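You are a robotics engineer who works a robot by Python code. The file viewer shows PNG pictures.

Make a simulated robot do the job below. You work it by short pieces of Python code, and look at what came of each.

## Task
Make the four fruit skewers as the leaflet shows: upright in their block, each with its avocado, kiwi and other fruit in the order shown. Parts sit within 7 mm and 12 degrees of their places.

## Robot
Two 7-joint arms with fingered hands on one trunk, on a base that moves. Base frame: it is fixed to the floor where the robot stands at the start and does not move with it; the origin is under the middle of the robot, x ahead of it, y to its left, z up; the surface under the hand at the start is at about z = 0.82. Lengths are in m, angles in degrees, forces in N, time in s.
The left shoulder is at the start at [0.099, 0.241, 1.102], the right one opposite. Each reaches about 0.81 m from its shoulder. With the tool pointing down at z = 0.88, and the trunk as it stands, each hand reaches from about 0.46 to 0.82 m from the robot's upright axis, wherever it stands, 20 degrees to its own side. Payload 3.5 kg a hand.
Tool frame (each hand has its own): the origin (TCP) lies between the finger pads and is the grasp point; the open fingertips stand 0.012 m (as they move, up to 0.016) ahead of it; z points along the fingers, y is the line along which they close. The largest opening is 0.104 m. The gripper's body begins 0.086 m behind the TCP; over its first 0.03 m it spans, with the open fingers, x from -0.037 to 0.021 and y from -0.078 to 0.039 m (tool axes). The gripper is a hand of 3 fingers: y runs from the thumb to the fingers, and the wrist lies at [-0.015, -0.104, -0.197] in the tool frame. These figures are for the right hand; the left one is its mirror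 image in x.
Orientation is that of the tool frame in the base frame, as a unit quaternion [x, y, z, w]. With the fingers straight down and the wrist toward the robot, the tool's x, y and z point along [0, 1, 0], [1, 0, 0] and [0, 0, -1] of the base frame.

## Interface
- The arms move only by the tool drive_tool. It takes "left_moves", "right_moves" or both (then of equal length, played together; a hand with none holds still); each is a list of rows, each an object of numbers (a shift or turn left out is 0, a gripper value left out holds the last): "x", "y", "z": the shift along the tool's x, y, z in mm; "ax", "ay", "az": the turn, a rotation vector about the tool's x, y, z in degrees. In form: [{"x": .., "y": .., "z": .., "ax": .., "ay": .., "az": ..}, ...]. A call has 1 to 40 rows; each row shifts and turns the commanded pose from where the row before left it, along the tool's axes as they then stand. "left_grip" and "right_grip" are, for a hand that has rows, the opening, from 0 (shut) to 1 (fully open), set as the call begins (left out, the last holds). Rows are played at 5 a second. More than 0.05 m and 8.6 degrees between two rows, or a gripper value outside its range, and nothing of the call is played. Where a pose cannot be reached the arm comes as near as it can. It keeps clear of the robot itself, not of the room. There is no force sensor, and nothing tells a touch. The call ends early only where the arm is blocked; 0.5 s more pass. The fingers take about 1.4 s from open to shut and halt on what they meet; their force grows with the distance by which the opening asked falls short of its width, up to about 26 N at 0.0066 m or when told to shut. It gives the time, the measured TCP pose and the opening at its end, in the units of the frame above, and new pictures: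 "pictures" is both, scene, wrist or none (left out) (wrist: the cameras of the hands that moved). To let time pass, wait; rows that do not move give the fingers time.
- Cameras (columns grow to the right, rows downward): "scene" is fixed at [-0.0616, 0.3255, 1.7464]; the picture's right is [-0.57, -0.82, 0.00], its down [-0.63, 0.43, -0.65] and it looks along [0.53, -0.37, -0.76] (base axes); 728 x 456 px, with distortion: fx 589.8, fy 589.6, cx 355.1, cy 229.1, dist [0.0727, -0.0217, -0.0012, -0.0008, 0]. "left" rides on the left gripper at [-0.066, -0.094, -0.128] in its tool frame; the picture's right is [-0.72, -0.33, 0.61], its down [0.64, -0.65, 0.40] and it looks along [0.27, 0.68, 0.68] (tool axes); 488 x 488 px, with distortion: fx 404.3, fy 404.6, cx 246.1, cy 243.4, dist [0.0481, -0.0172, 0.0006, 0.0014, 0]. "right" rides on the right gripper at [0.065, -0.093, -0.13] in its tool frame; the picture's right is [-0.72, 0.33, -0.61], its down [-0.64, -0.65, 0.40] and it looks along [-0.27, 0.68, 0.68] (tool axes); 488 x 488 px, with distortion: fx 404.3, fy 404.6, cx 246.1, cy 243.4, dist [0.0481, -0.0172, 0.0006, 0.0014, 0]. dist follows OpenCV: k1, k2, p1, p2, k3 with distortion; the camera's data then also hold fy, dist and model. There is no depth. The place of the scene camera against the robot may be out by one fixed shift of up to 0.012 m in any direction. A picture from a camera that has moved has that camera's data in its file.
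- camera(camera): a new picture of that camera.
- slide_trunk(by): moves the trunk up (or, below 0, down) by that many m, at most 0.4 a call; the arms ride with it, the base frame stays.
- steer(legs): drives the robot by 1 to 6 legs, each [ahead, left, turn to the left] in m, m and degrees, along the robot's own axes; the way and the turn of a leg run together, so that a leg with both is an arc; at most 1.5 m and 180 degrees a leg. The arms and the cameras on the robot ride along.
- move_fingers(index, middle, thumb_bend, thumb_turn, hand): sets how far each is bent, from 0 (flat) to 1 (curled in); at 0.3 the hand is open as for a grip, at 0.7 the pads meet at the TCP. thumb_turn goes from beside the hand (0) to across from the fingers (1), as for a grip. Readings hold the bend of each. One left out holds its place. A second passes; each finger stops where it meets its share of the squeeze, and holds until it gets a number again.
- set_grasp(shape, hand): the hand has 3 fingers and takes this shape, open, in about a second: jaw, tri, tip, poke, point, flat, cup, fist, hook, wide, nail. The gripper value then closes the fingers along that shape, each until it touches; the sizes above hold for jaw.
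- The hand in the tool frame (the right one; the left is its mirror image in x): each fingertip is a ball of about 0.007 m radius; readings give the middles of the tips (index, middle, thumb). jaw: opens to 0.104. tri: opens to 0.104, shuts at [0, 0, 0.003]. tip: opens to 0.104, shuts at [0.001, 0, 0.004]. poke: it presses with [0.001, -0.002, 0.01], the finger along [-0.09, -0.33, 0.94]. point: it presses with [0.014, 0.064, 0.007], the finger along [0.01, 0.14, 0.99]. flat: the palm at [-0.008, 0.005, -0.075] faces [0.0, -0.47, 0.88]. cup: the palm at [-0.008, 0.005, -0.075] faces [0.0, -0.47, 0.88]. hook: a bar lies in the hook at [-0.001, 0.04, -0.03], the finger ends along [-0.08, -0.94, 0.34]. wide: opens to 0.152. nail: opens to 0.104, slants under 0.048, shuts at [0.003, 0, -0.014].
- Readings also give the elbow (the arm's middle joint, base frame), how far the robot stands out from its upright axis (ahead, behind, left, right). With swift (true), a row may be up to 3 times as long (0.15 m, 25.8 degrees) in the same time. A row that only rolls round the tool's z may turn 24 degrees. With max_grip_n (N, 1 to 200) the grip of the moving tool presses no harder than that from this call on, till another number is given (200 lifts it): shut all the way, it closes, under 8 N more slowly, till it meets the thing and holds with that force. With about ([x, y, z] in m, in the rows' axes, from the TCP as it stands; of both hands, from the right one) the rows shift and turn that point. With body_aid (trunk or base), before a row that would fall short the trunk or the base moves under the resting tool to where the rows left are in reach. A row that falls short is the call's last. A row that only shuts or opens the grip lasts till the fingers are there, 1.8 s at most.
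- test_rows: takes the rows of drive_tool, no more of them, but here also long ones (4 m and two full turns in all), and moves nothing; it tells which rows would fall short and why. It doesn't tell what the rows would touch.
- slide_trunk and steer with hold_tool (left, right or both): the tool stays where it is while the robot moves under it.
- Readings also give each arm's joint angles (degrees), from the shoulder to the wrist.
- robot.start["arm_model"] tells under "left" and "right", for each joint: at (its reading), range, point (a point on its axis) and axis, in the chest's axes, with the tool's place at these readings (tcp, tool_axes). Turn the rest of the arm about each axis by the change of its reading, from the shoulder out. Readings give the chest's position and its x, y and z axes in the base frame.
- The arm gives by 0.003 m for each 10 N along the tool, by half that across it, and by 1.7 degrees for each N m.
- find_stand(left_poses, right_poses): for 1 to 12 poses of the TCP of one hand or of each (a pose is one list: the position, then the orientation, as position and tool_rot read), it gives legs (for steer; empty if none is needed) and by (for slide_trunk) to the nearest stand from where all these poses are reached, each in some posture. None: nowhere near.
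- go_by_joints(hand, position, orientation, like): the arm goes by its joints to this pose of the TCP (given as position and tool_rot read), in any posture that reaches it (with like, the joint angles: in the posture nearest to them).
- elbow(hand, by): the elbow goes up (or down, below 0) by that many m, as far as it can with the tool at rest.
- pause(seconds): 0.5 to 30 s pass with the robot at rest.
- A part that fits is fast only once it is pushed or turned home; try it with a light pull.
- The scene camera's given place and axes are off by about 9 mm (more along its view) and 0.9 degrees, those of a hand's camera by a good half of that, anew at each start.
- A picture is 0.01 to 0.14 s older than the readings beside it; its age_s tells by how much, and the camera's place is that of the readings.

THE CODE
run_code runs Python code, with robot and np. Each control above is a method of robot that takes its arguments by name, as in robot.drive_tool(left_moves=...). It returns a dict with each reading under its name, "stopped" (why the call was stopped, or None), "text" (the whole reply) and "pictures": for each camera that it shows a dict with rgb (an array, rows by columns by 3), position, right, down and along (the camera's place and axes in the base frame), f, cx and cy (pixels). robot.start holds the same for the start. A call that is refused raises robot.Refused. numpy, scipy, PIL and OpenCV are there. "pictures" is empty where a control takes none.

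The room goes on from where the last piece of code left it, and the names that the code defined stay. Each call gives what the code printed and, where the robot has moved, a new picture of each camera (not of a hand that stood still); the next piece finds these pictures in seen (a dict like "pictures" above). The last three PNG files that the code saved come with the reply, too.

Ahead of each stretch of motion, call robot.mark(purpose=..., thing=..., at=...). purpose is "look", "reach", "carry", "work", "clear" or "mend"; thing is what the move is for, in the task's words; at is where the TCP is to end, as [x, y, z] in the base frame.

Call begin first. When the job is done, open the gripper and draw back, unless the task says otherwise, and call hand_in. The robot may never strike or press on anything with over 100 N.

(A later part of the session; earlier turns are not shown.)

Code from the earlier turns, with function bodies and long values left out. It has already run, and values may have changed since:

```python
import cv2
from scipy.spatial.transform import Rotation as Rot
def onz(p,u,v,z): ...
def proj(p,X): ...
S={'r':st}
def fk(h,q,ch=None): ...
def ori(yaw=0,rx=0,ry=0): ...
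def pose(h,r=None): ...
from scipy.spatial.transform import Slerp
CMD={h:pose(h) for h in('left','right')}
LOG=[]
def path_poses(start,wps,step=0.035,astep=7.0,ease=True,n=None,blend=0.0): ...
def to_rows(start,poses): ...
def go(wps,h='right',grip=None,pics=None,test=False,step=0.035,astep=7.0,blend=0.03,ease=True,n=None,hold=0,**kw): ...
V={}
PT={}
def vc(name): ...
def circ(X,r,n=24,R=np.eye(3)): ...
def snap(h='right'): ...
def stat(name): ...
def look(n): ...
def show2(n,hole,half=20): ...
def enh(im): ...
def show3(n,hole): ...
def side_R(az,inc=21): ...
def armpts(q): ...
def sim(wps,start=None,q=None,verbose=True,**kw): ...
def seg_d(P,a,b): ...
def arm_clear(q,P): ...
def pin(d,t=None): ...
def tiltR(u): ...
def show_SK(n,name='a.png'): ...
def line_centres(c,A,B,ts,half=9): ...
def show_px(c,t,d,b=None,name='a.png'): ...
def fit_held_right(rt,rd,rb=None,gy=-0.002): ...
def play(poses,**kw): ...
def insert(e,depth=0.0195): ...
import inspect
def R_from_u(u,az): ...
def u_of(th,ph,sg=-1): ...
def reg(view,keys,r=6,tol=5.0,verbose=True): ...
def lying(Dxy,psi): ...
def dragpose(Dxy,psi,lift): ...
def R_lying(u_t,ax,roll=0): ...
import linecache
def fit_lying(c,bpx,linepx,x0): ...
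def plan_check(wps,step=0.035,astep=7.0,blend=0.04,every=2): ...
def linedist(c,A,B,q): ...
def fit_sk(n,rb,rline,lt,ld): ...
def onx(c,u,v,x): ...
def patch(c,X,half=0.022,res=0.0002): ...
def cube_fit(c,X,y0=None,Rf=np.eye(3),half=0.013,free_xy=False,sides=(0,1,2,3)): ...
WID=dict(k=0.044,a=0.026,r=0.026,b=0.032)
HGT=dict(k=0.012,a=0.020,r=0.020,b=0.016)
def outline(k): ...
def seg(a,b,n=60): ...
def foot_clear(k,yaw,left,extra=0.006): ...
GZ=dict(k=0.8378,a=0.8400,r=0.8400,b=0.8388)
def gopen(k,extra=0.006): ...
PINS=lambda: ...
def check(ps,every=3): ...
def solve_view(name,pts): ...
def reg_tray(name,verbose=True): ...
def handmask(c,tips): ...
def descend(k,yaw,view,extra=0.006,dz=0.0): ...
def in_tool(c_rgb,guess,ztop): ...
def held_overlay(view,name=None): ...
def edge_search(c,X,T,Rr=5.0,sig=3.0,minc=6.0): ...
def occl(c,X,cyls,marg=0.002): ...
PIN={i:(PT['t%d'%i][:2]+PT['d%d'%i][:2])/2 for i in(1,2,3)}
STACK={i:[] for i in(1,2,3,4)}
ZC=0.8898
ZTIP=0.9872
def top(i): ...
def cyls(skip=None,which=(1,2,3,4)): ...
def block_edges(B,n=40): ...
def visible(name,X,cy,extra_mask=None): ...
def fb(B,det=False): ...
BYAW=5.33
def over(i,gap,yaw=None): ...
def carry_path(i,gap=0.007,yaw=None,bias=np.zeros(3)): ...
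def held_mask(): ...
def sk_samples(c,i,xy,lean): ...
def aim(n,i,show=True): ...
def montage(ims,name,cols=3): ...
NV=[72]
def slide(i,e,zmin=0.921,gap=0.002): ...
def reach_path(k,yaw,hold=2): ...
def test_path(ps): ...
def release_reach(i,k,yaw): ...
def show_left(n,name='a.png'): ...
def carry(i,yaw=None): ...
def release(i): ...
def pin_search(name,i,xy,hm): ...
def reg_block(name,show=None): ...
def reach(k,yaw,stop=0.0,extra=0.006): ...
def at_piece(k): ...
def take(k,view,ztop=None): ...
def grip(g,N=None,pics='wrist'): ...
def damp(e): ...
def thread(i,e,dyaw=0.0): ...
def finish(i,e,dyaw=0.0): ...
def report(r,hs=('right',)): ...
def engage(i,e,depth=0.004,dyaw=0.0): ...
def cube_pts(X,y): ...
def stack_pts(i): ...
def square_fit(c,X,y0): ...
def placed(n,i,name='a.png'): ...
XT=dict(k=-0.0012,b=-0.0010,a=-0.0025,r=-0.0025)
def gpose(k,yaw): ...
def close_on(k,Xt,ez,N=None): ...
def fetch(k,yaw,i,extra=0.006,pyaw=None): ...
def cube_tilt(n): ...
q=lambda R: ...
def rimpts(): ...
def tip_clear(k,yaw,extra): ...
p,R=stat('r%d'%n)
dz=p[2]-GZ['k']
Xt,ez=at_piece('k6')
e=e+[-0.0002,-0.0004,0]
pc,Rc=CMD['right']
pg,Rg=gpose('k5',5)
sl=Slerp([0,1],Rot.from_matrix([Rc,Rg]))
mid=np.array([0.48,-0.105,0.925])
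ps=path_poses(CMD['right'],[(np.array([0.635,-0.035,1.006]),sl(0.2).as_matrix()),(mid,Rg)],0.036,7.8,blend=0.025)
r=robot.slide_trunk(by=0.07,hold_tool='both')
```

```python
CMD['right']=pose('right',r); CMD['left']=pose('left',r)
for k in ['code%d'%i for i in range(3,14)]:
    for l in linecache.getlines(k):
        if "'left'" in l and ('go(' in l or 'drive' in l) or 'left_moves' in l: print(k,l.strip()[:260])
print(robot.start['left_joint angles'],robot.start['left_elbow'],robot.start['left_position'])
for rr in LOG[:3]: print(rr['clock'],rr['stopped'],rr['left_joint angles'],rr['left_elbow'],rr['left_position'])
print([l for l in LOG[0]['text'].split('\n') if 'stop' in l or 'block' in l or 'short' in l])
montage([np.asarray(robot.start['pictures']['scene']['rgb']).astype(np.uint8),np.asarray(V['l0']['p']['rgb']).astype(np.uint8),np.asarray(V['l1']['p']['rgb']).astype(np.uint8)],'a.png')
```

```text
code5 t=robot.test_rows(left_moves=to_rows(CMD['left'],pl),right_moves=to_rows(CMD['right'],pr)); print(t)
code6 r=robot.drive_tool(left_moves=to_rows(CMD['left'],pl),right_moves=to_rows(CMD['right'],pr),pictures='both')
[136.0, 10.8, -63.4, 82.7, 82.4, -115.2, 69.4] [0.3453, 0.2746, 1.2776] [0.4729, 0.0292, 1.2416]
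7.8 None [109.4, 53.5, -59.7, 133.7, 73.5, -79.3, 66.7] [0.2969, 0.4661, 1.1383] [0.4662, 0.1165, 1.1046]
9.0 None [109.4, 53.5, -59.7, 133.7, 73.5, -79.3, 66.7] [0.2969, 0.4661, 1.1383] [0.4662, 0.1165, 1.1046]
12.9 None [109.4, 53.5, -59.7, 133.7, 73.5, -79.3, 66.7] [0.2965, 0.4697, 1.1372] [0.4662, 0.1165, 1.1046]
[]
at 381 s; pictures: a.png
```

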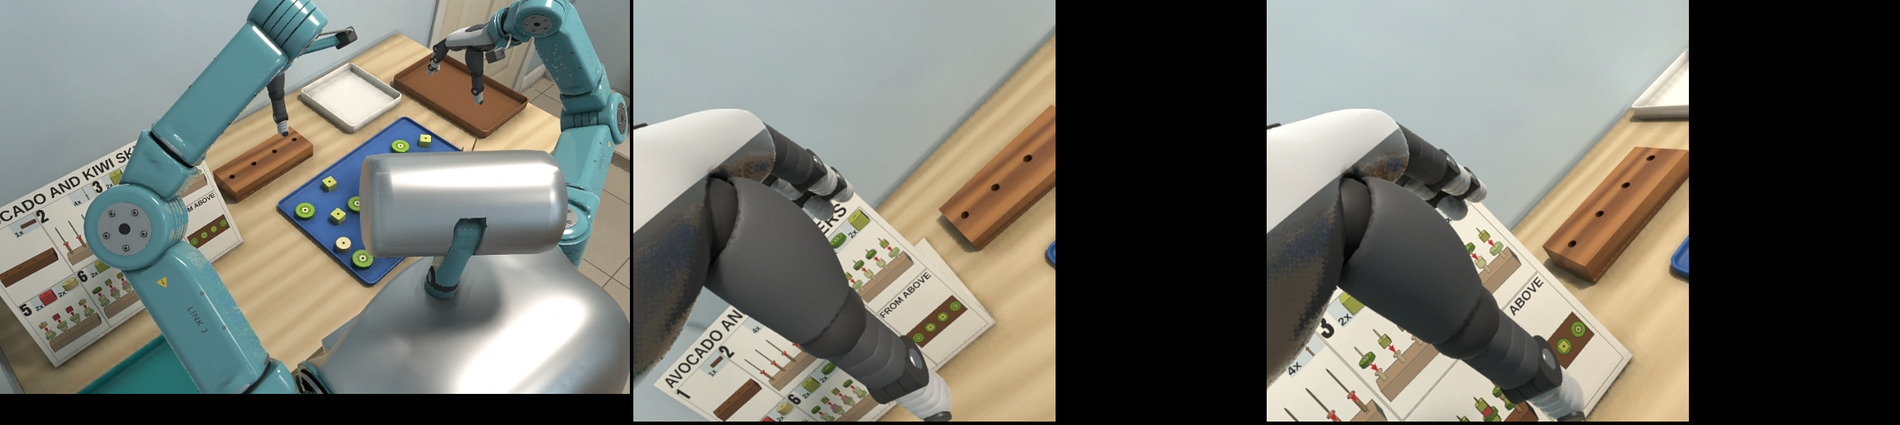

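```python
for yaw in(-12,-5,5):
    pg,Rg=gpose('k5',yaw); print(yaw,tip_clear('k5',yaw,0.005)); t=robot.test_rows(right_moves=to_rows(CMD['right'],path_poses(CMD['right'],[(pg+[0.02,0,0.03],Rg),(pg+[0,0,0.018],Rg),(pg,Rg)],0.02,blend=0.01))); print(t['text'].split('\n')[0][:330])
p_,R_,J=fk('left',S['r']['left_joint angles']); print(J.round(3))
```

```text
-12 [('index', np.float64(28.5)), ('middle', np.float64(45.6)), ('thumb', np.float64(8.9))]
right hand would fall short: row 7, 8 (row 7: joint 4 at its end (1 is at the shoulder); short by 0.019 m and 1.0 degrees; the last pose is in reach with the trunk moved by 0.05 m; with body_aid the robot looks for a place from which the rows are in reach)
-5 [('index', np.float64(24.3)), ('middle', np.float64(41.9)), ('thumb', np.float64(7.6))]
right hand would fall short: row 6, 7, 8 (row 6: joint 4 at its end (1 is at the shoulder); short by 0.009 m and 1.0 degrees; the last pose is in reach with the trunk moved by 0.05 m; with body_aid the robot looks for a place from which the rows are in reach)
5 [('index', np.float64(18.2)), ('middle', np.float64(36.2)), ('thumb', np.float64(6.7))]
right hand would fall short: row 6, 7, 8 (row 6: joint 4 at its end (1 is at the shoulder); short by 0.017 m and 0.0 degrees; the last pose is in reach with the trunk moved by 0.05 m; with body_aid the robot looks for a place from which the rows are in reach)
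[[0.092 0.174 1.12 ]
 [0.092 0.241 1.12 ]
 [0.148 0.311 1.124]
 [0.299 0.46  1.147]
 [0.328 0.381 1.188]
 [0.335 0.203 1.252]
 [0.375 0.182 1.221]]
at 381 s; pictures: scene
```

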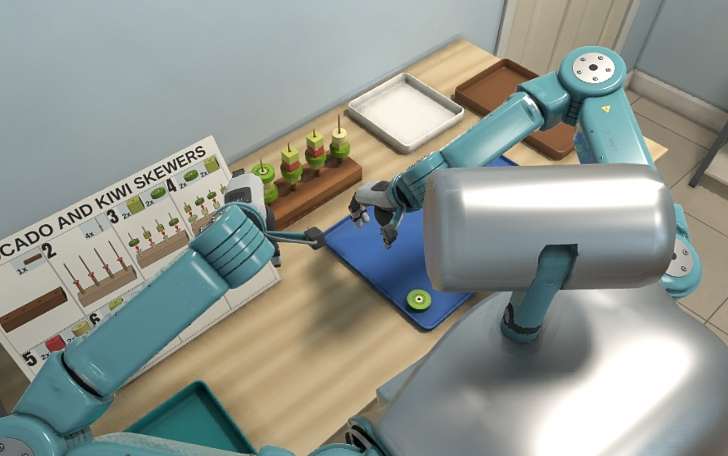

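```python
pl,Rl=CMD['left']; tgt=pl+[0.03,-0.07,0.02]
go([(tgt,Rl)],h='left',test=True,step=0.02)
robot.mark(purpose='mend',thing='left arm (take its elbow away from the wall side)',at=tgt.round(4).tolist())
r=go([(tgt,Rl)],h='left',step=0.02); print(r['left_elbow'],r['left_joint angles'],[l for l in r['text'].split('\n') if 'stands' in l or 'stop' in l])
assert not r['stopped'] and r['left_elbow'][1]<0.44
robot.mark(purpose='reach',thing='kiwi slice',at=gpose('k5',0)[0].round(4).tolist())
r=robot.slide_trunk(by=0.06,hold_tool='right'); S['r']=r; print([l for l in r['text'].split('\n') if any(w in l for w in('stands','stop','carried','chest p','travel','elbow','position'))])
```

```text
every row is in reach
left fingertips at the last pose, as now bent (base frame): [[0.549, 0.013, 1.138], [0.556, 0.028, 1.135], [0.444, 0.052, 1.104]]
t 382.8  p [0.4987 0.0369 1.122 ] err [ 1.2  0.9 -1.7] w 0.1035
[0.3503, 0.3907, 1.1663] [108.8, 34.9, -65.4, 122.4, 63.2, -82.4, 71.6] ['stands out: [0.571, 0.24, 0.462, 0.465]']
['left_position: [0.4986, 0.0362, 1.1828]', 'left_elbow: [0.3546, 0.3526, 1.1636]', 'right_position: [0.4805, -0.1024, 0.9252]', 'right_elbow: [0.3362, -0.3846, 1.2199]', 'trunk travel left (down, up): [-0.28, 0.474]', 'stands out: [0.571, 0.24, 0.426, 0.456]', 'chest position: [0.0517, -0.0003, 1.1848]']
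at 384 s; pictures: scene, left
```

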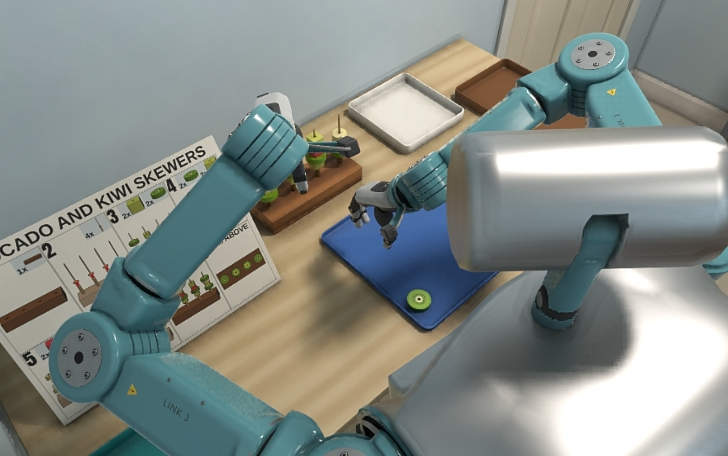

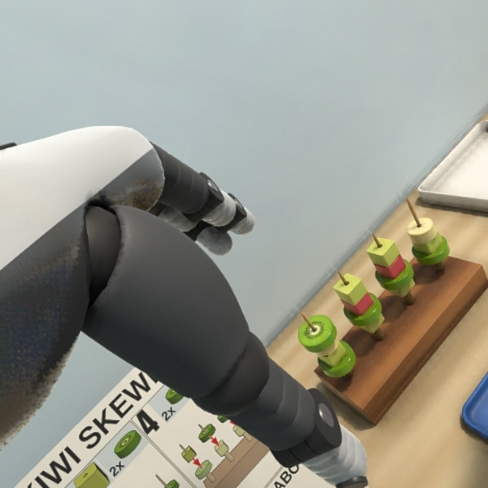

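```python
pg,Rg=gpose('k5',0); pc,Rc=CMD['right']
w1=[(pg+[0.012,0.002,0.04],Rg),(pg+[0,0,0.016],Rg)]
pe=np.r_[PIN[4],1.007]; R4=ori(BYAW)
allp=path_poses(CMD['right'],w1+[(pg,Rg),(pg+[0,0,0.025],Rg),(pe+[-0.07,0.01,0.018],R4),(pe+[0,0,0.02],R4),(pe-[0,0,0.055],R4)],0.035,blend=0.0); print(len(allp))
ok=test_path(allp); assert ok
r=play(path_poses(CMD['right'],w1,0.03,blend=0.02)+[(pg+[0,0,0.0159],Rg)][:0])
n=NV[0]; NV[0]+=1; look(n); f=reg_tray('r%d'%n); p,R=stat('r%d'%n); c=vc('r%d'%n); X=onz(c,*f['k5'],PT['k5'][2]); Xt=R.T@(X-p); print(Xt,S['r']['right_joint angles'])
```

```text
21
rows 21 pin clr 0.016 joint margin 3 q [ 101   21 -105   48   85  -47   29] ok
t 386.7  p [ 0.3623 -0.1213  0.855 ] err [ 0.7 -2.6  1.2] w 0.0539
{'k5': [-0.1, 0.0]}
r162 true [ 0.3622 -0.121   0.8549] true-cmd mm [ 0.5 -2.3  1.1] [-0.29 -0.02 -0.3 ]
[ 0.0019 -0.0002  0.018 ] [95.7, 32.6, -122.4, 140.6, 28.0, -88.5, 119.7]
at 387 s; pictures: scene, right
```

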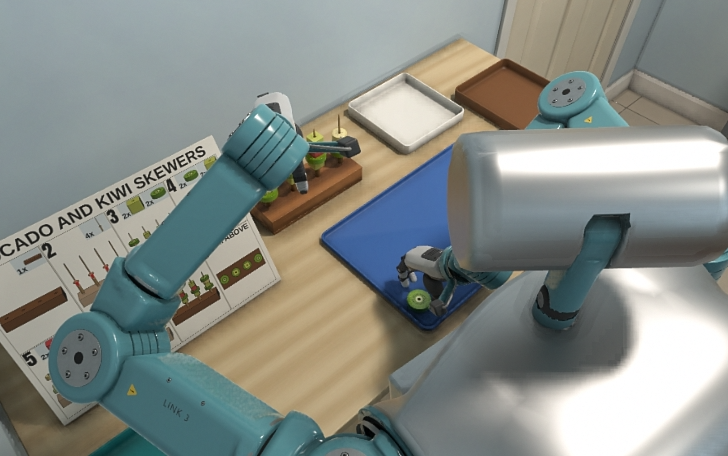

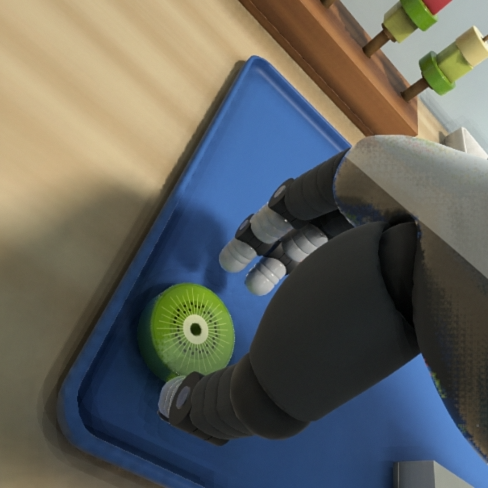

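```python
CMD['right']=(CMD['right'][0]+[0,-0.0024,0],CMD['right'][1]); pc,Rc=CMD['right']
d=Rc@np.array([Xt[0]-XT['k'],Xt[1],0]); dz=p[2]-GZ['k']-0.0002
r=play([(pc+d*g_-[0,0,dz*f_],Rc) for g_,f_ in((0.7,0.2),(1,0.6),(1,0.9),(1,1.0))])
Xt,ez=at_piece('k5'); assert ez<0.003
n=close_on('k5',Xt,ez)
def carry_path(i,gap=0.007,yaw=None,bias=np.zeros(3)):
    pc,Rc=CMD['right']; pe,Re=over(i,gap,yaw); pe=pe+bias; sl=Slerp([0,1],Rot.from_matrix([Rc,Re]))
    wps=[(pc+[0.003,0,0.025],Rc),(pe+[-0.075,0.008,0.018],sl(0.85).as_matrix()),(pe+[0,0,0.02],Re),(pe,Re)]
    ps=path_poses(CMD['right'],wps,0.032,7.5,blend=0.02)
    return [(pc+[0,0,0.004],Rc)]+ps[:-1]+[(pe+[0,0,0.004],Re),ps[-1]]
src=inspect.getsource(aim).replace("cl=corr(V['l65']['p'],CAL['left']+dl)","cl=corr(V['l%s'%n]['p'],CAL['left'])"); exec(src)
e=carry(4)
```

```text
t 387.8  p [ 0.3623 -0.1177  0.8357] err [ 0.9  0.4 -1.2] w 0.0539
{'k5': [0.3, -0.7]}
r163 true [ 0.3632 -0.1175  0.8366] true-cmd mm [ 1.8  0.5 -0.2] [-0.24 -0.09 -0.15]
piece in tool [-0.0017 -0.0017 -0.0003] seen True TCP z err -0.0012
t 389.3  p [ 0.3623 -0.1181  0.836 ] err [ 0.9 -0.  -0.9] w 0.0356
tips [[0.0055, 0.0245, 0.0043], [-0.0112, 0.0235, 0.0046], [0.0002, -0.0273, 0.0026]] [0.57, 0.57, 0.56, 1.0]
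r164 true [ 0.362  -0.1183  0.8362] true-cmd mm [ 0.6 -0.3 -0.6] [-0.25 -0.05 -0.23]
hole in tool [-0.0018 -0.0004 -0.0005] [225.56, 323.14, 12.3] pad mid y -0.00165
rows 18 pin clr 0.068 joint margin 4 q [ 106   21 -103   48   86  -53   27] ok
t 393.2  p [ 0.7271 -0.1988  1.0059] err [0.5 0.2 0.7] w 0.0352
[[0.0055, 0.0245, 0.0043], [-0.0112, 0.0235, 0.0046], [0.0002, -0.0273, 0.0026]]
hole moved px [0.1 1.9] X [-0.0022 -0.0011 -0.0005] fit {'blk': (34, 0.09), 3: (4, 0.25), 4: (4, 0.57)} true-cmd [-0.6  0.6  1. ] D [-0.1  0.1 -0.3]
pin shift mm [-0.  -0.1] lean [-0.01 -0.02] ERR mm [-0.7  0.3  7.5] cube yaw None
at 393 s; pictures: scene, right, a.png
```

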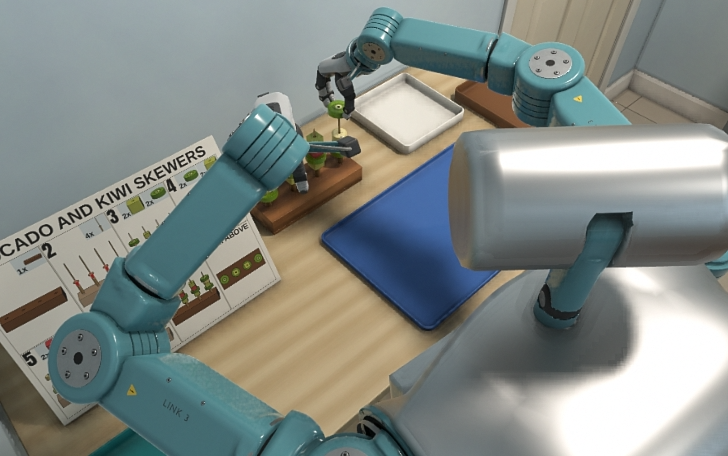

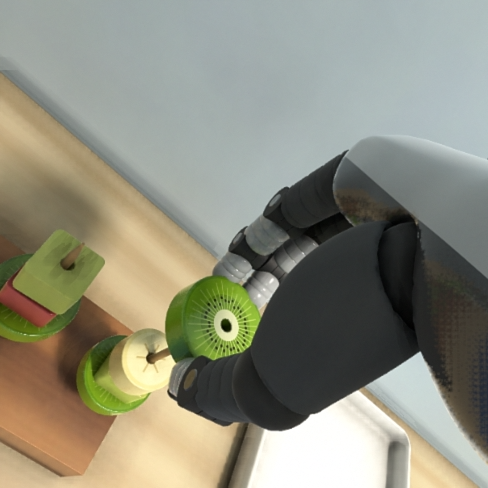

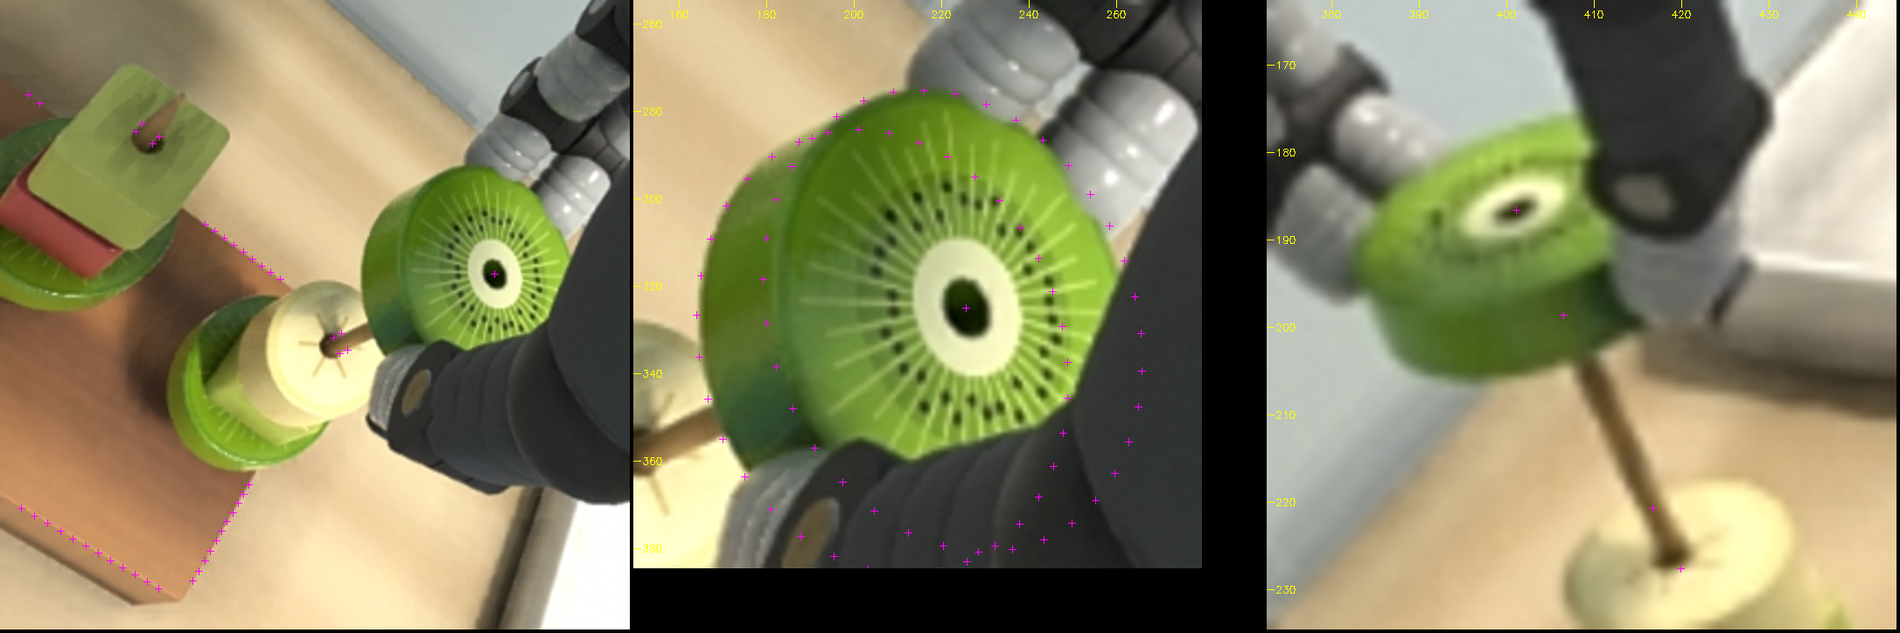

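```python
n=finish(4,e)
```

```text
t 394.2  p [ 0.7268 -0.198   0.9958] err [-0.4  1.2  1.7] w 0.0352
hole moved px [-0.  0.] X [-0.0022 -0.0011 -0.0005] fit {'blk': (34, 0.06), 3: (4, 0.23)} true-cmd [-0.4  0.3  2. ] D [-0.1  0.2 -0.4]
pin shift mm [0.1 0.1] lean [0. 0.] ERR mm [ 0.2 -0.5 -2.6] cube yaw None
slide 0.0418 left to fall 0.004
t 395.4  p [ 0.7281 -0.1979  0.9532] err [0.9 1.1 0.9] w 0.0352
t 398.0  p [ 0.7278 -0.1966  1.0123] err [0.6 2.4 2.3] w 0.0545
skewer 4 shift [-0.  -0.1] lean [0.01 0.01]
top colour [150.5 196.   63. ] {1: ['k4', 'a6', 'b1', 'k6'], 2: ['a4', 'k3', 'r2', 'a3'], 3: ['a2', 'k2', 'r1', 'a5'], 4: ['k1', 'a1', 'b4', 'k5']}
at 398 s; pictures: scene, right, b.png
```

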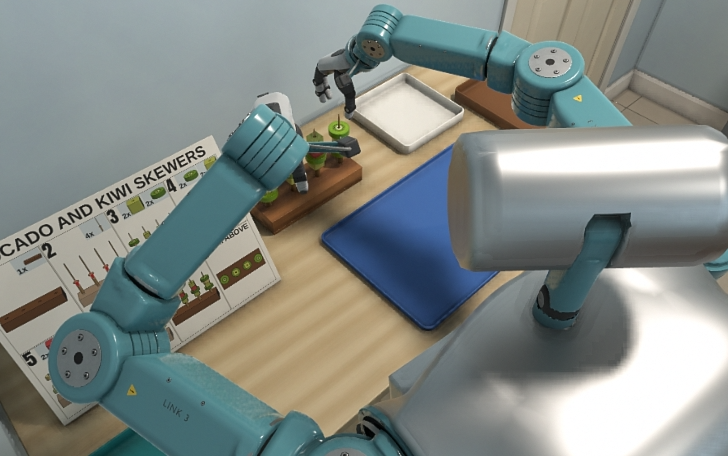

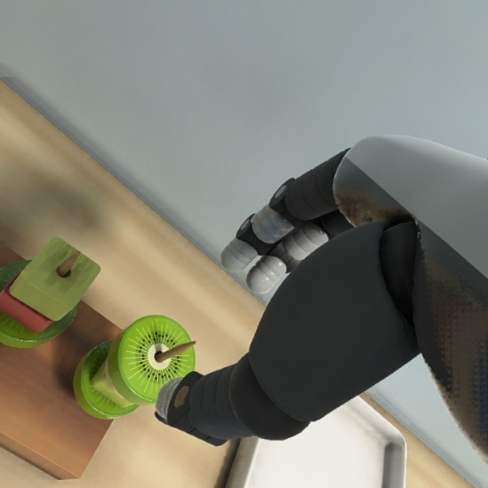

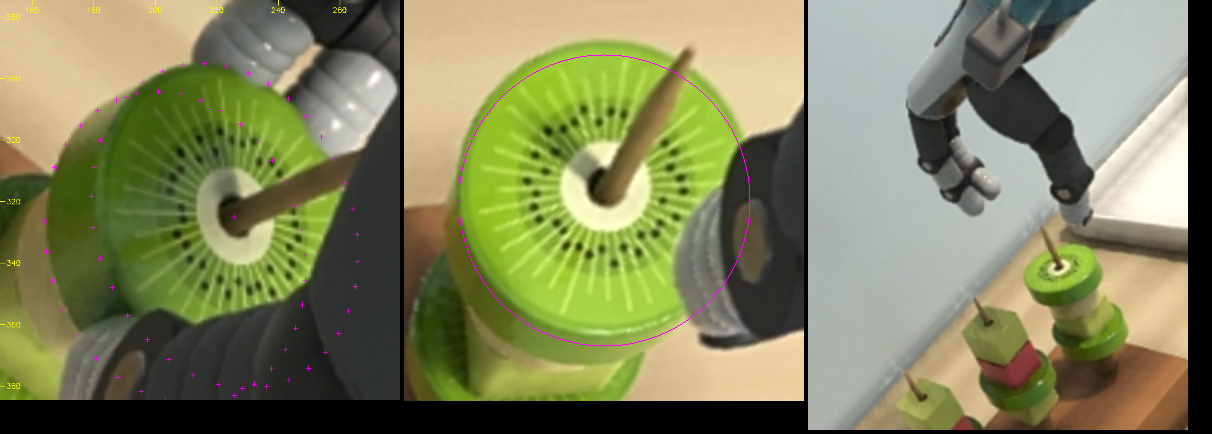

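```python
R=CMD['right'][1]
ps=path_poses(CMD['right'],[(np.array([0.65,-0.21,1.025]),R),(np.array([0.54,-0.22,1.03]),R)],0.035,blend=0.02)
for p,_ in ps: print(np.round(p,3))
print(PINS())
ok=test_path(ps)
```

```text
[ 0.712 -0.201  1.013]
[ 0.681 -0.206  1.019]
[ 0.65  -0.21   1.024]
[ 0.619 -0.213  1.026]
[ 0.587 -0.216  1.028]
[ 0.556 -0.219  1.029]
[ 0.54 -0.22  1.03]
[[ 0.7082 -0.0094  0.8599]
 [ 0.7082 -0.0094  0.8759]
 [ 0.7082 -0.0094  0.8919]
 [ 0.7082 -0.0094  0.9079]
 [ 0.7082 -0.0094  0.9239]
 [ 0.7082 -0.0094  0.9399]
 [ 0.7082 -0.0094  0.9559]
 [ 0.7082 -0.0094  0.9719]
 [ 0.7082 -0.0094  0.9879]
 [ 0.714  -0.0731  0.8599]
 [ 0.714  -0.0731  0.8759]
 [ 0.714  -0.0731  0.8919]
 [ 0.714  -0.0731  0.9079]
 [ 0.714  -0.0731  0.9239]
 [ 0.714  -0.0731  0.9399]
 [ 0.714  -0.0731  0.9559]
 [ 0.714  -0.0731  0.9719]
 [ 0.714  -0.0731  0.9879]
 [ 0.72   -0.1369  0.8599]
 [ 0.72   -0.1369  0.8759]
 [ 0.72   -0.1369  0.8919]
 [ 0.72   -0.1369  0.9079]
 [ 0.72   -0.1369  0.9239]
 [ 0.72   -0.1369  0.9399]
 [ 0.72   -0.1369  0.9559]
 [ 0.72   -0.1369  0.9719]
 [ 0.72   -0.1369  0.9879]
 [ 0.7259 -0.2007  0.8599]
 [ 0.7259 -0.2007  0.8759]
 [ 0.7259 -0.2007  0.8919]
 [ 0.7259 -0.2007  0.9079]
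 [ 0.7259 -0.2007  0.9239]
 [ 0.7259 -0.2007  0.9399]
 [ 0.7259 -0.2007  0.9559]
 [ 0.7259 -0.2007  0.9719]
 [ 0.7259 -0.2007  0.9879]]
rows 7 pin clr 0.079 joint margin 31 q [ 121   52 -109  113   70  -63   62] ok
at 398 s; pictures: scene
```

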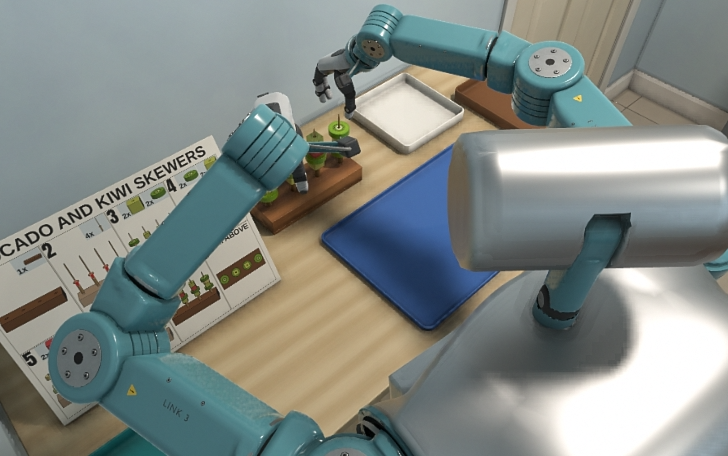

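```python
robot.mark(purpose='clear',thing='the finished fruit skewers',at=[0.54,-0.22,1.03])
r=play(ps,right_grip=1.0)
from PIL import Image
a=snap('right')['rgb']; b=snap('left')['rgb']
Image.fromarray(a).resize((976,976),Image.LANCZOS).save('fin_r.png')
Image.fromarray(b).resize((976,976),Image.LANCZOS).save('fin_l.png')
```

```text
t 399.8  p [ 0.5398 -0.2194  1.0314] err [-0.2  0.6  1.4] w 0.0968
at 400 s; pictures: scene, right, fin_r.png, fin_l.png
```

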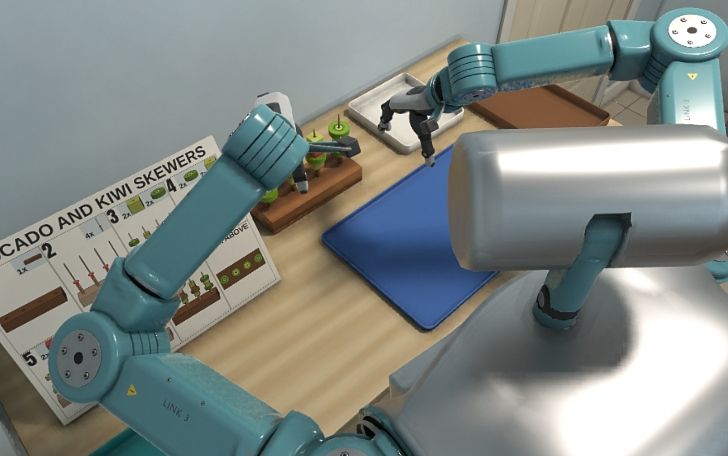

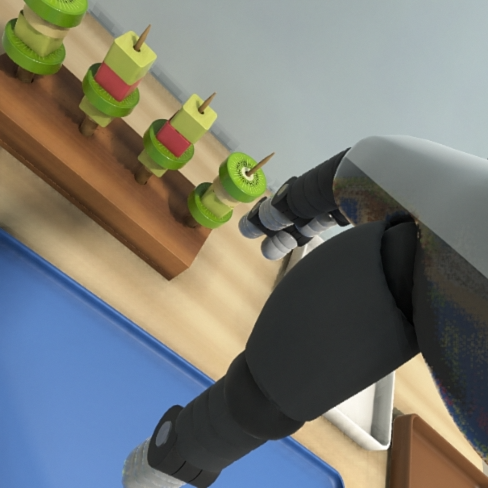

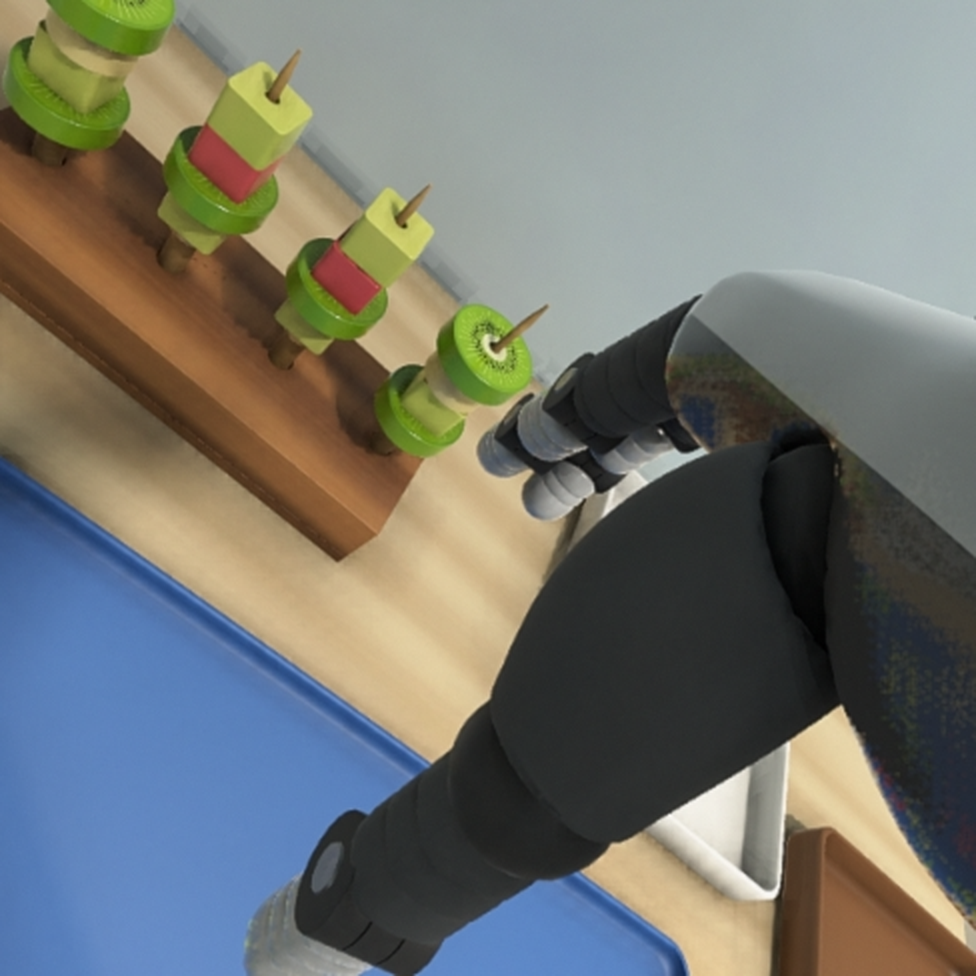

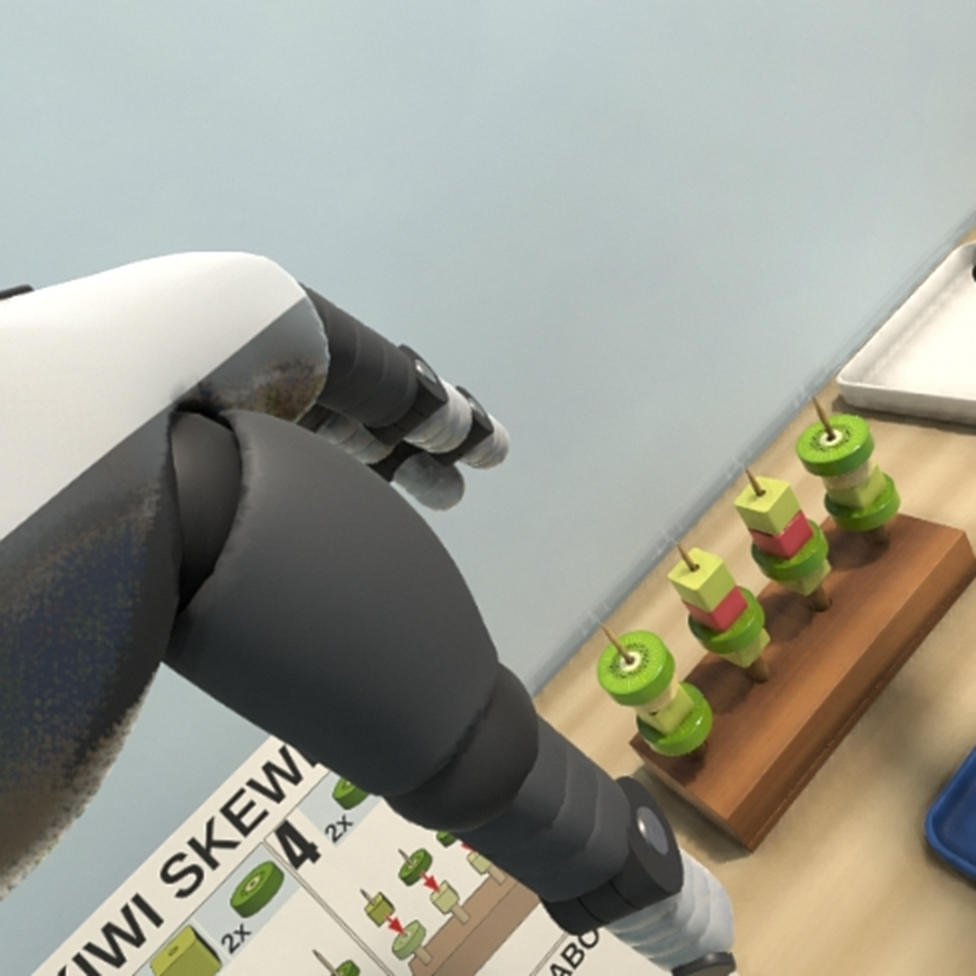

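```python
n=NV[0]; NV[0]+=1
look(n)
for h in 'rl':
    XY,LE,info,pts=reg_block(h+str(n))
    print(h,{i:(np.round((XY[i]-PIN[i])*1000,1),np.round(np.degrees(LE[i]),1)) for i in XY},info)
print(HGT,WID,ZC,ZTIP)
def upright(c,X,half=(0.034,0.062),px=0.00014):
    d=X-c['position']; d/=np.linalg.norm(d); ex=np.cross(d,[0,0,1.0]); ex/=np.linalg.norm(ex); ey=np.cross(d,ex)
    us=np.arange(-half[0],half[0],px); vs=np.arange(-half[1],half[1],px)
    P=X+us[None,:,None]*ex+vs[:,None,None]*ey
    uv=proj(c,P).astype(np.float32)
    im=cv2.remap(np.asarray(c['rgb']).astype(np.uint8),uv[...,0],uv[...,1],cv2.INTER_CUBIC)
    def f(Q):
        Q=np.atleast_2d(Q); r=Q-c['position']; t=((X-c['position'])@d)/(r@d); W=c['position']+r*t[:,None]-X
        return np.c_[(W@ex+half[0])/px,(W@ey+half[1])/px]
    return im,f
def cube_edges(i,z0,z1,yaw):
    R2=Rot.from_euler('z',yaw,degrees=True).as_matrix(); E=[]
    C=[R2@np.array([sx*0.0128,sy*0.0128,0]) for sx,sy in((1,1),(1,-1),(-1,-1),(-1,1))]
    for k in range(4):
        E.append((np.r_[PIN[i],z0]+C[k],np.r_[PIN[i],z1]+C[k]))
        for z in(z0,z1): E.append((np.r_[PIN[i],z]+C[k],np.r_[PIN[i],z]+C[(k+1)%4]))
    return E
for h in 'rl':
    c=vc(h+str(n)); ims=[]; raw=[]
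    for i in (1,2,3,4):
        im,f=upright(c,np.r_[PIN[i],0.92]); raw.append(im.copy()); z=ZC
        for k in STACK[i]:
            z1=z+HGT[k[0]]
            if k[0] in 'ar':
                for a,b in cube_edges(i,z,z1,BYAW):
                    for q in f(np.array([a,b])): cv2.drawMarker(im,tuple(np.round(q).astype(int)),(255,0,255),cv2.MARKER_CROSS,9,1)
            else:
                for q in f(circ(np.r_[PIN[i],z1],WID[k[0]]/2,24)): cv2.circle(im,tuple(np.round(q).astype(int)),1,(0,0,255),-1)
            z=z1
        ims.append(im)
    Image.fromarray(np.hstack(ims)).save('up_%s.png'%h)
    if h=='r': Image.fromarray(np.hstack(raw)).save('up_raw.png')
```

```text
r {1: (array([0.1, 0.8]), array([ 0., -0.])), 2: (array([ 0.1, -0.3]), array([ 0. , -0.1])), 3: (array([-0. ,  0.1]), array([-0.,  0.])), 4: (array([0. , 0.1]), array([0., 0.]))} {'blk': (84, 0.08), 2: (3, 0.59), 3: (3, 0.06), 4: (9, 0.15)}
l {1: (array([0.1, 0.9]), array([0., 0.])), 2: (array([-0.1, -0.2]), array([-0., -0.])), 3: (array([-0.,  0.]), array([0., 0.])), 4: (array([0.2, 0.3]), array([0., 0.]))} {'blk': (116, 0.09), 1: (7, 0.18), 2: (3, 0.49), 3: (4, 0.27), 4: (10, 0.46)}
{'k': 0.012, 'a': 0.02, 'r': 0.02, 'b': 0.016} {'k': 0.044, 'a': 0.026, 'r': 0.026, 'b': 0.032} 0.8898 0.9872
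at 403 s; pictures: up_r.png, up_raw.png, up_l.png
```

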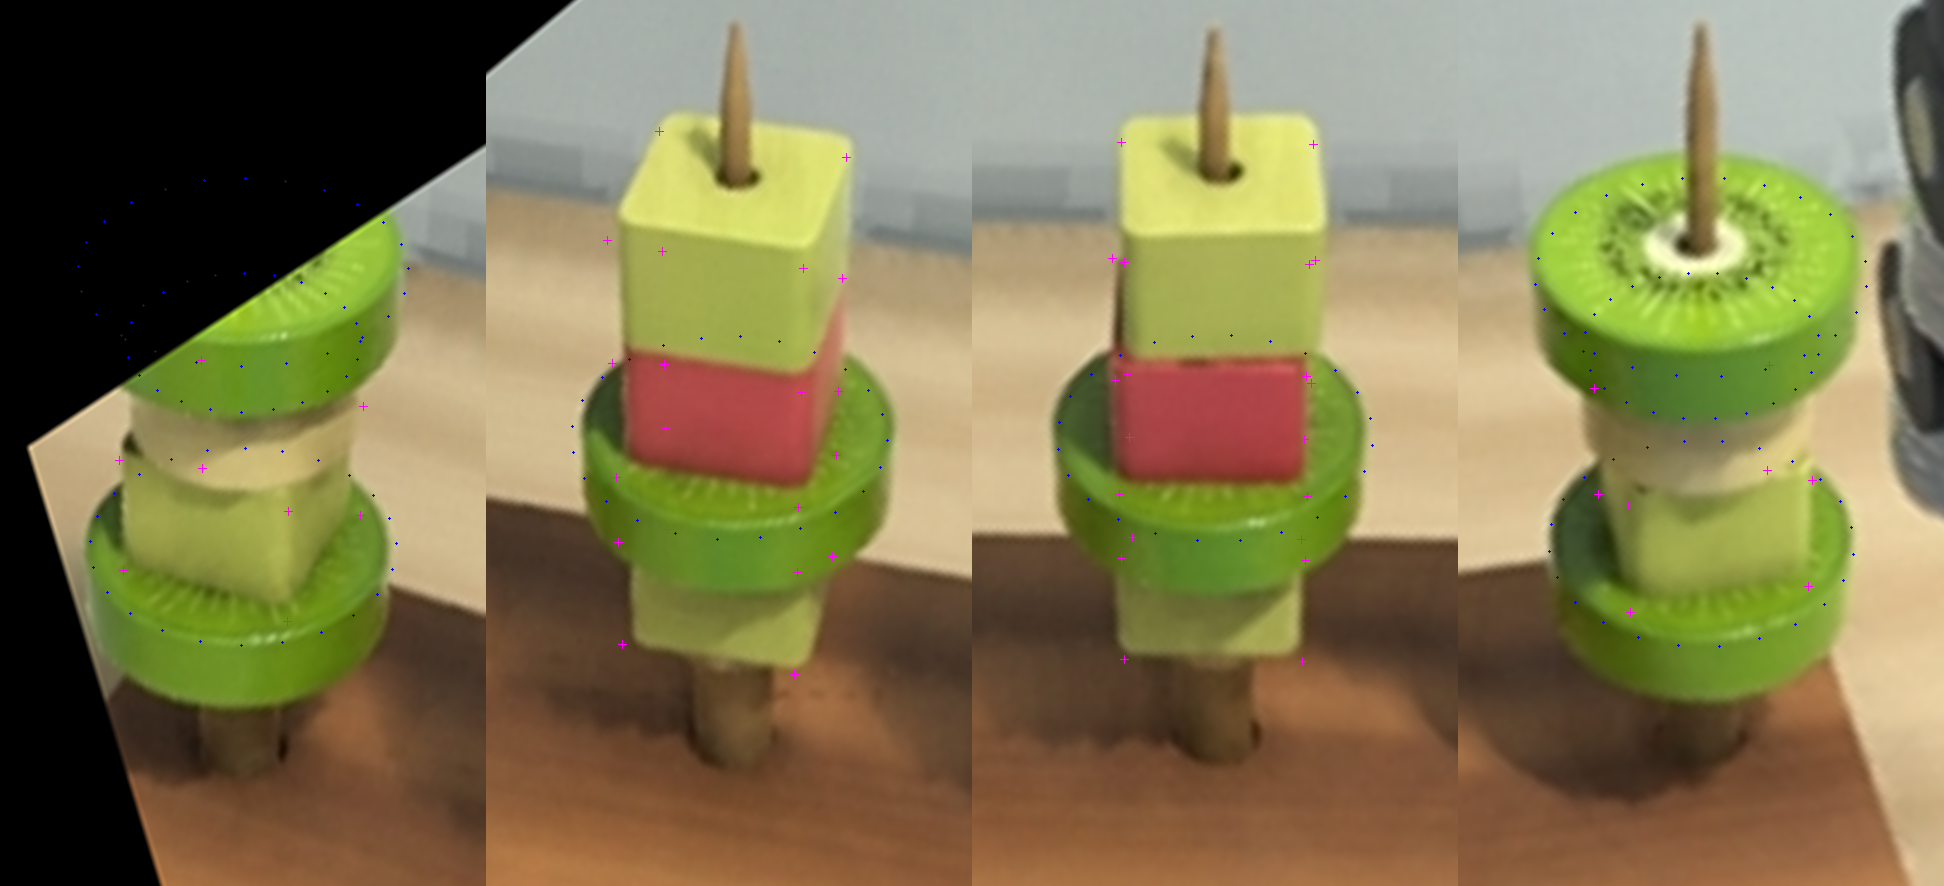

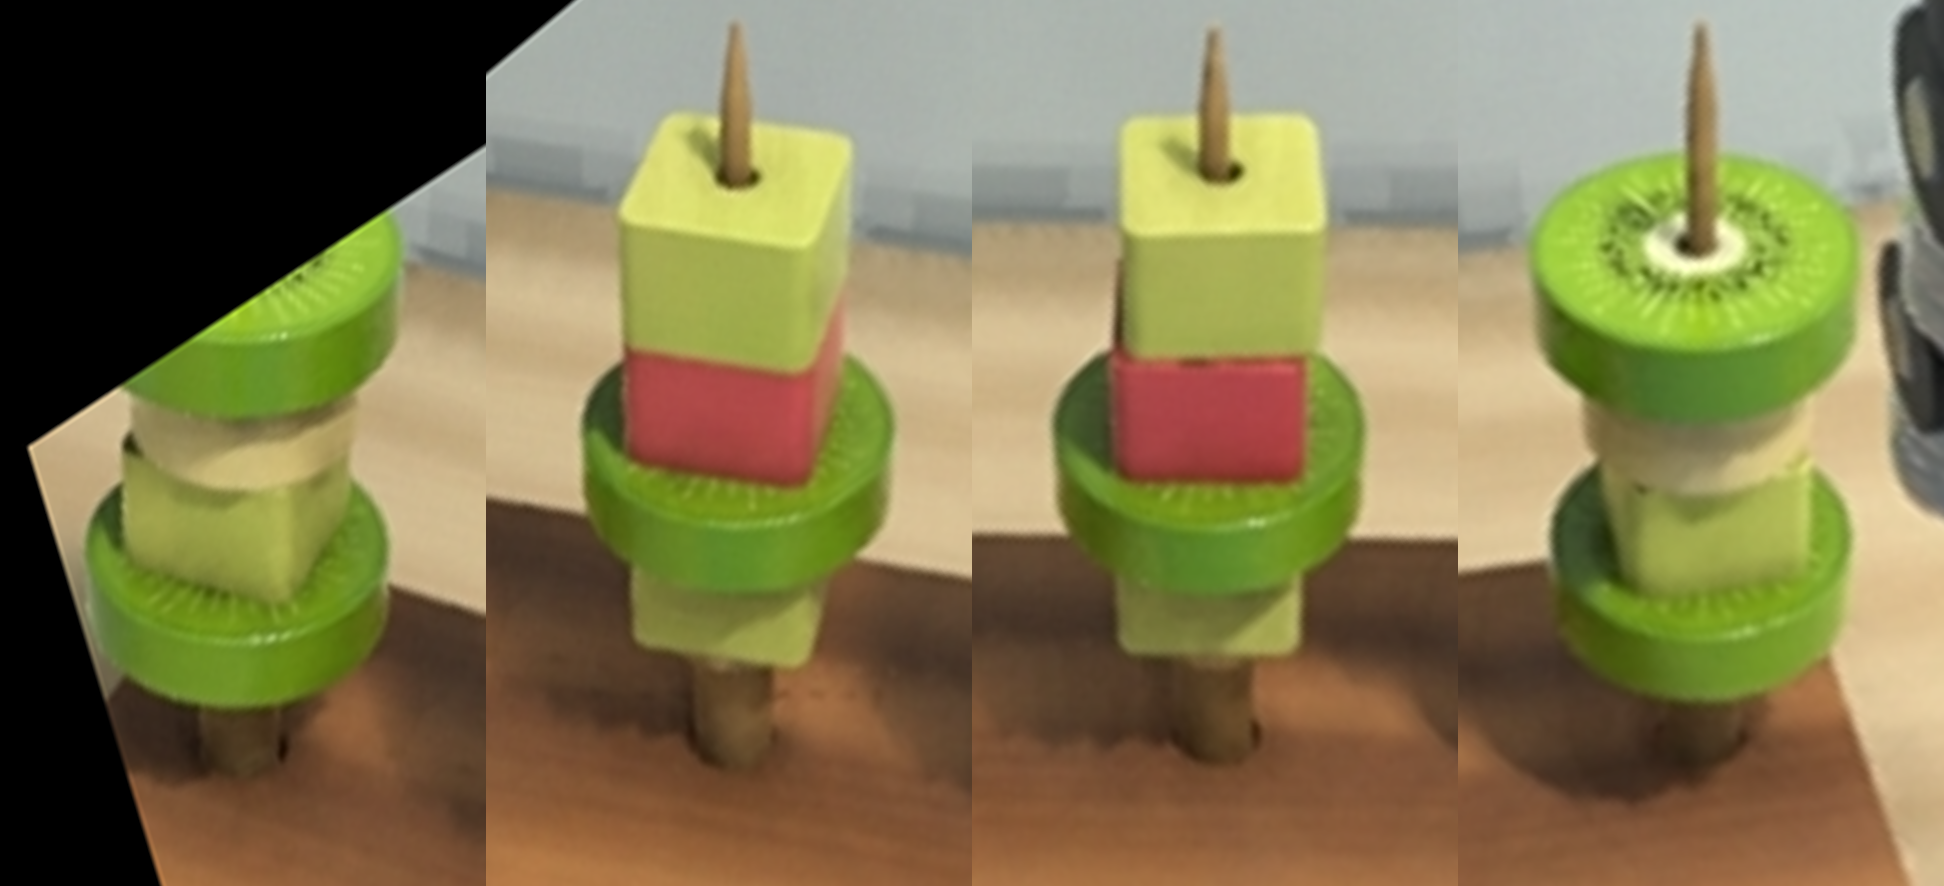

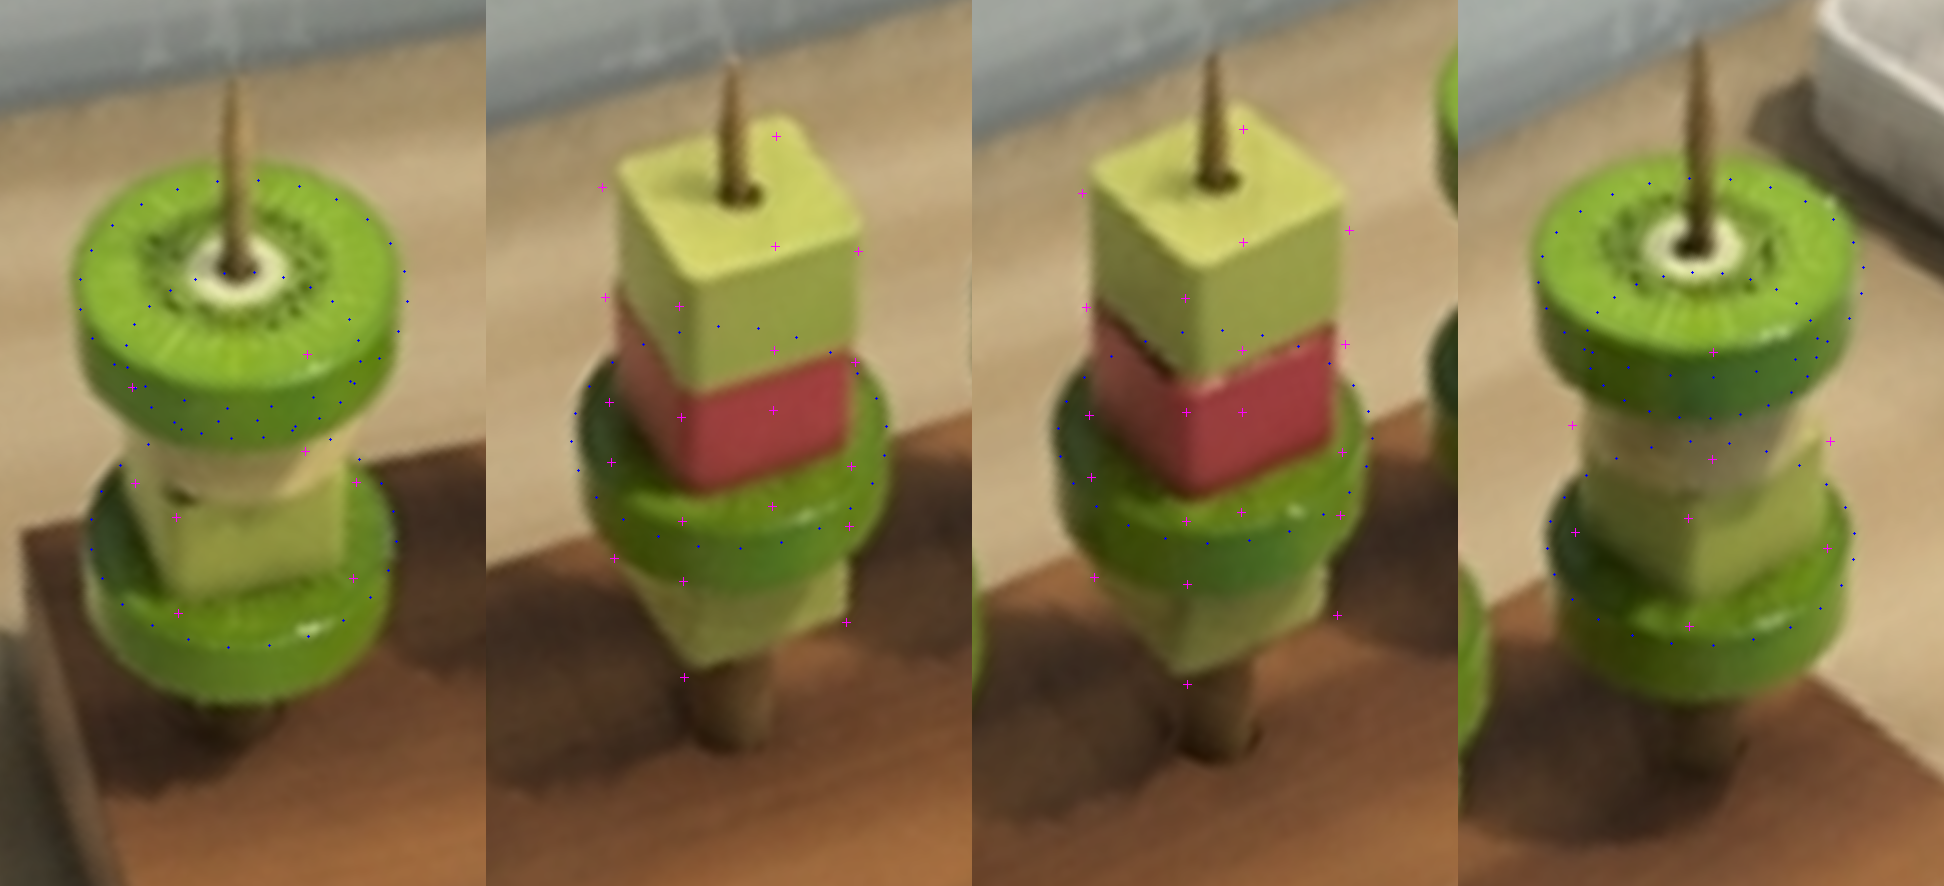

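```python
p0=robot.start['pictures']['scene']; p1=snap('scene')
print(p0['position'],p1['position'])
a=np.asarray(p0['rgb']).astype(np.uint8); b=np.asarray(p1['rgb']).astype(np.uint8)
bl=(a.astype(float)*0.5+b*0.5).astype(np.uint8)
Image.fromarray(np.vstack([a,b])).resize((1092,1368),Image.LANCZOS).save('cmp.png')
Image.fromarray(bl).resize((1456,912),Image.LANCZOS).save('blend.png')
```

```text
[-0.0616  0.3255  1.7464] [-0.0616  0.3255  1.7464]
at 405 s; pictures: cmp.png, blend.png
```

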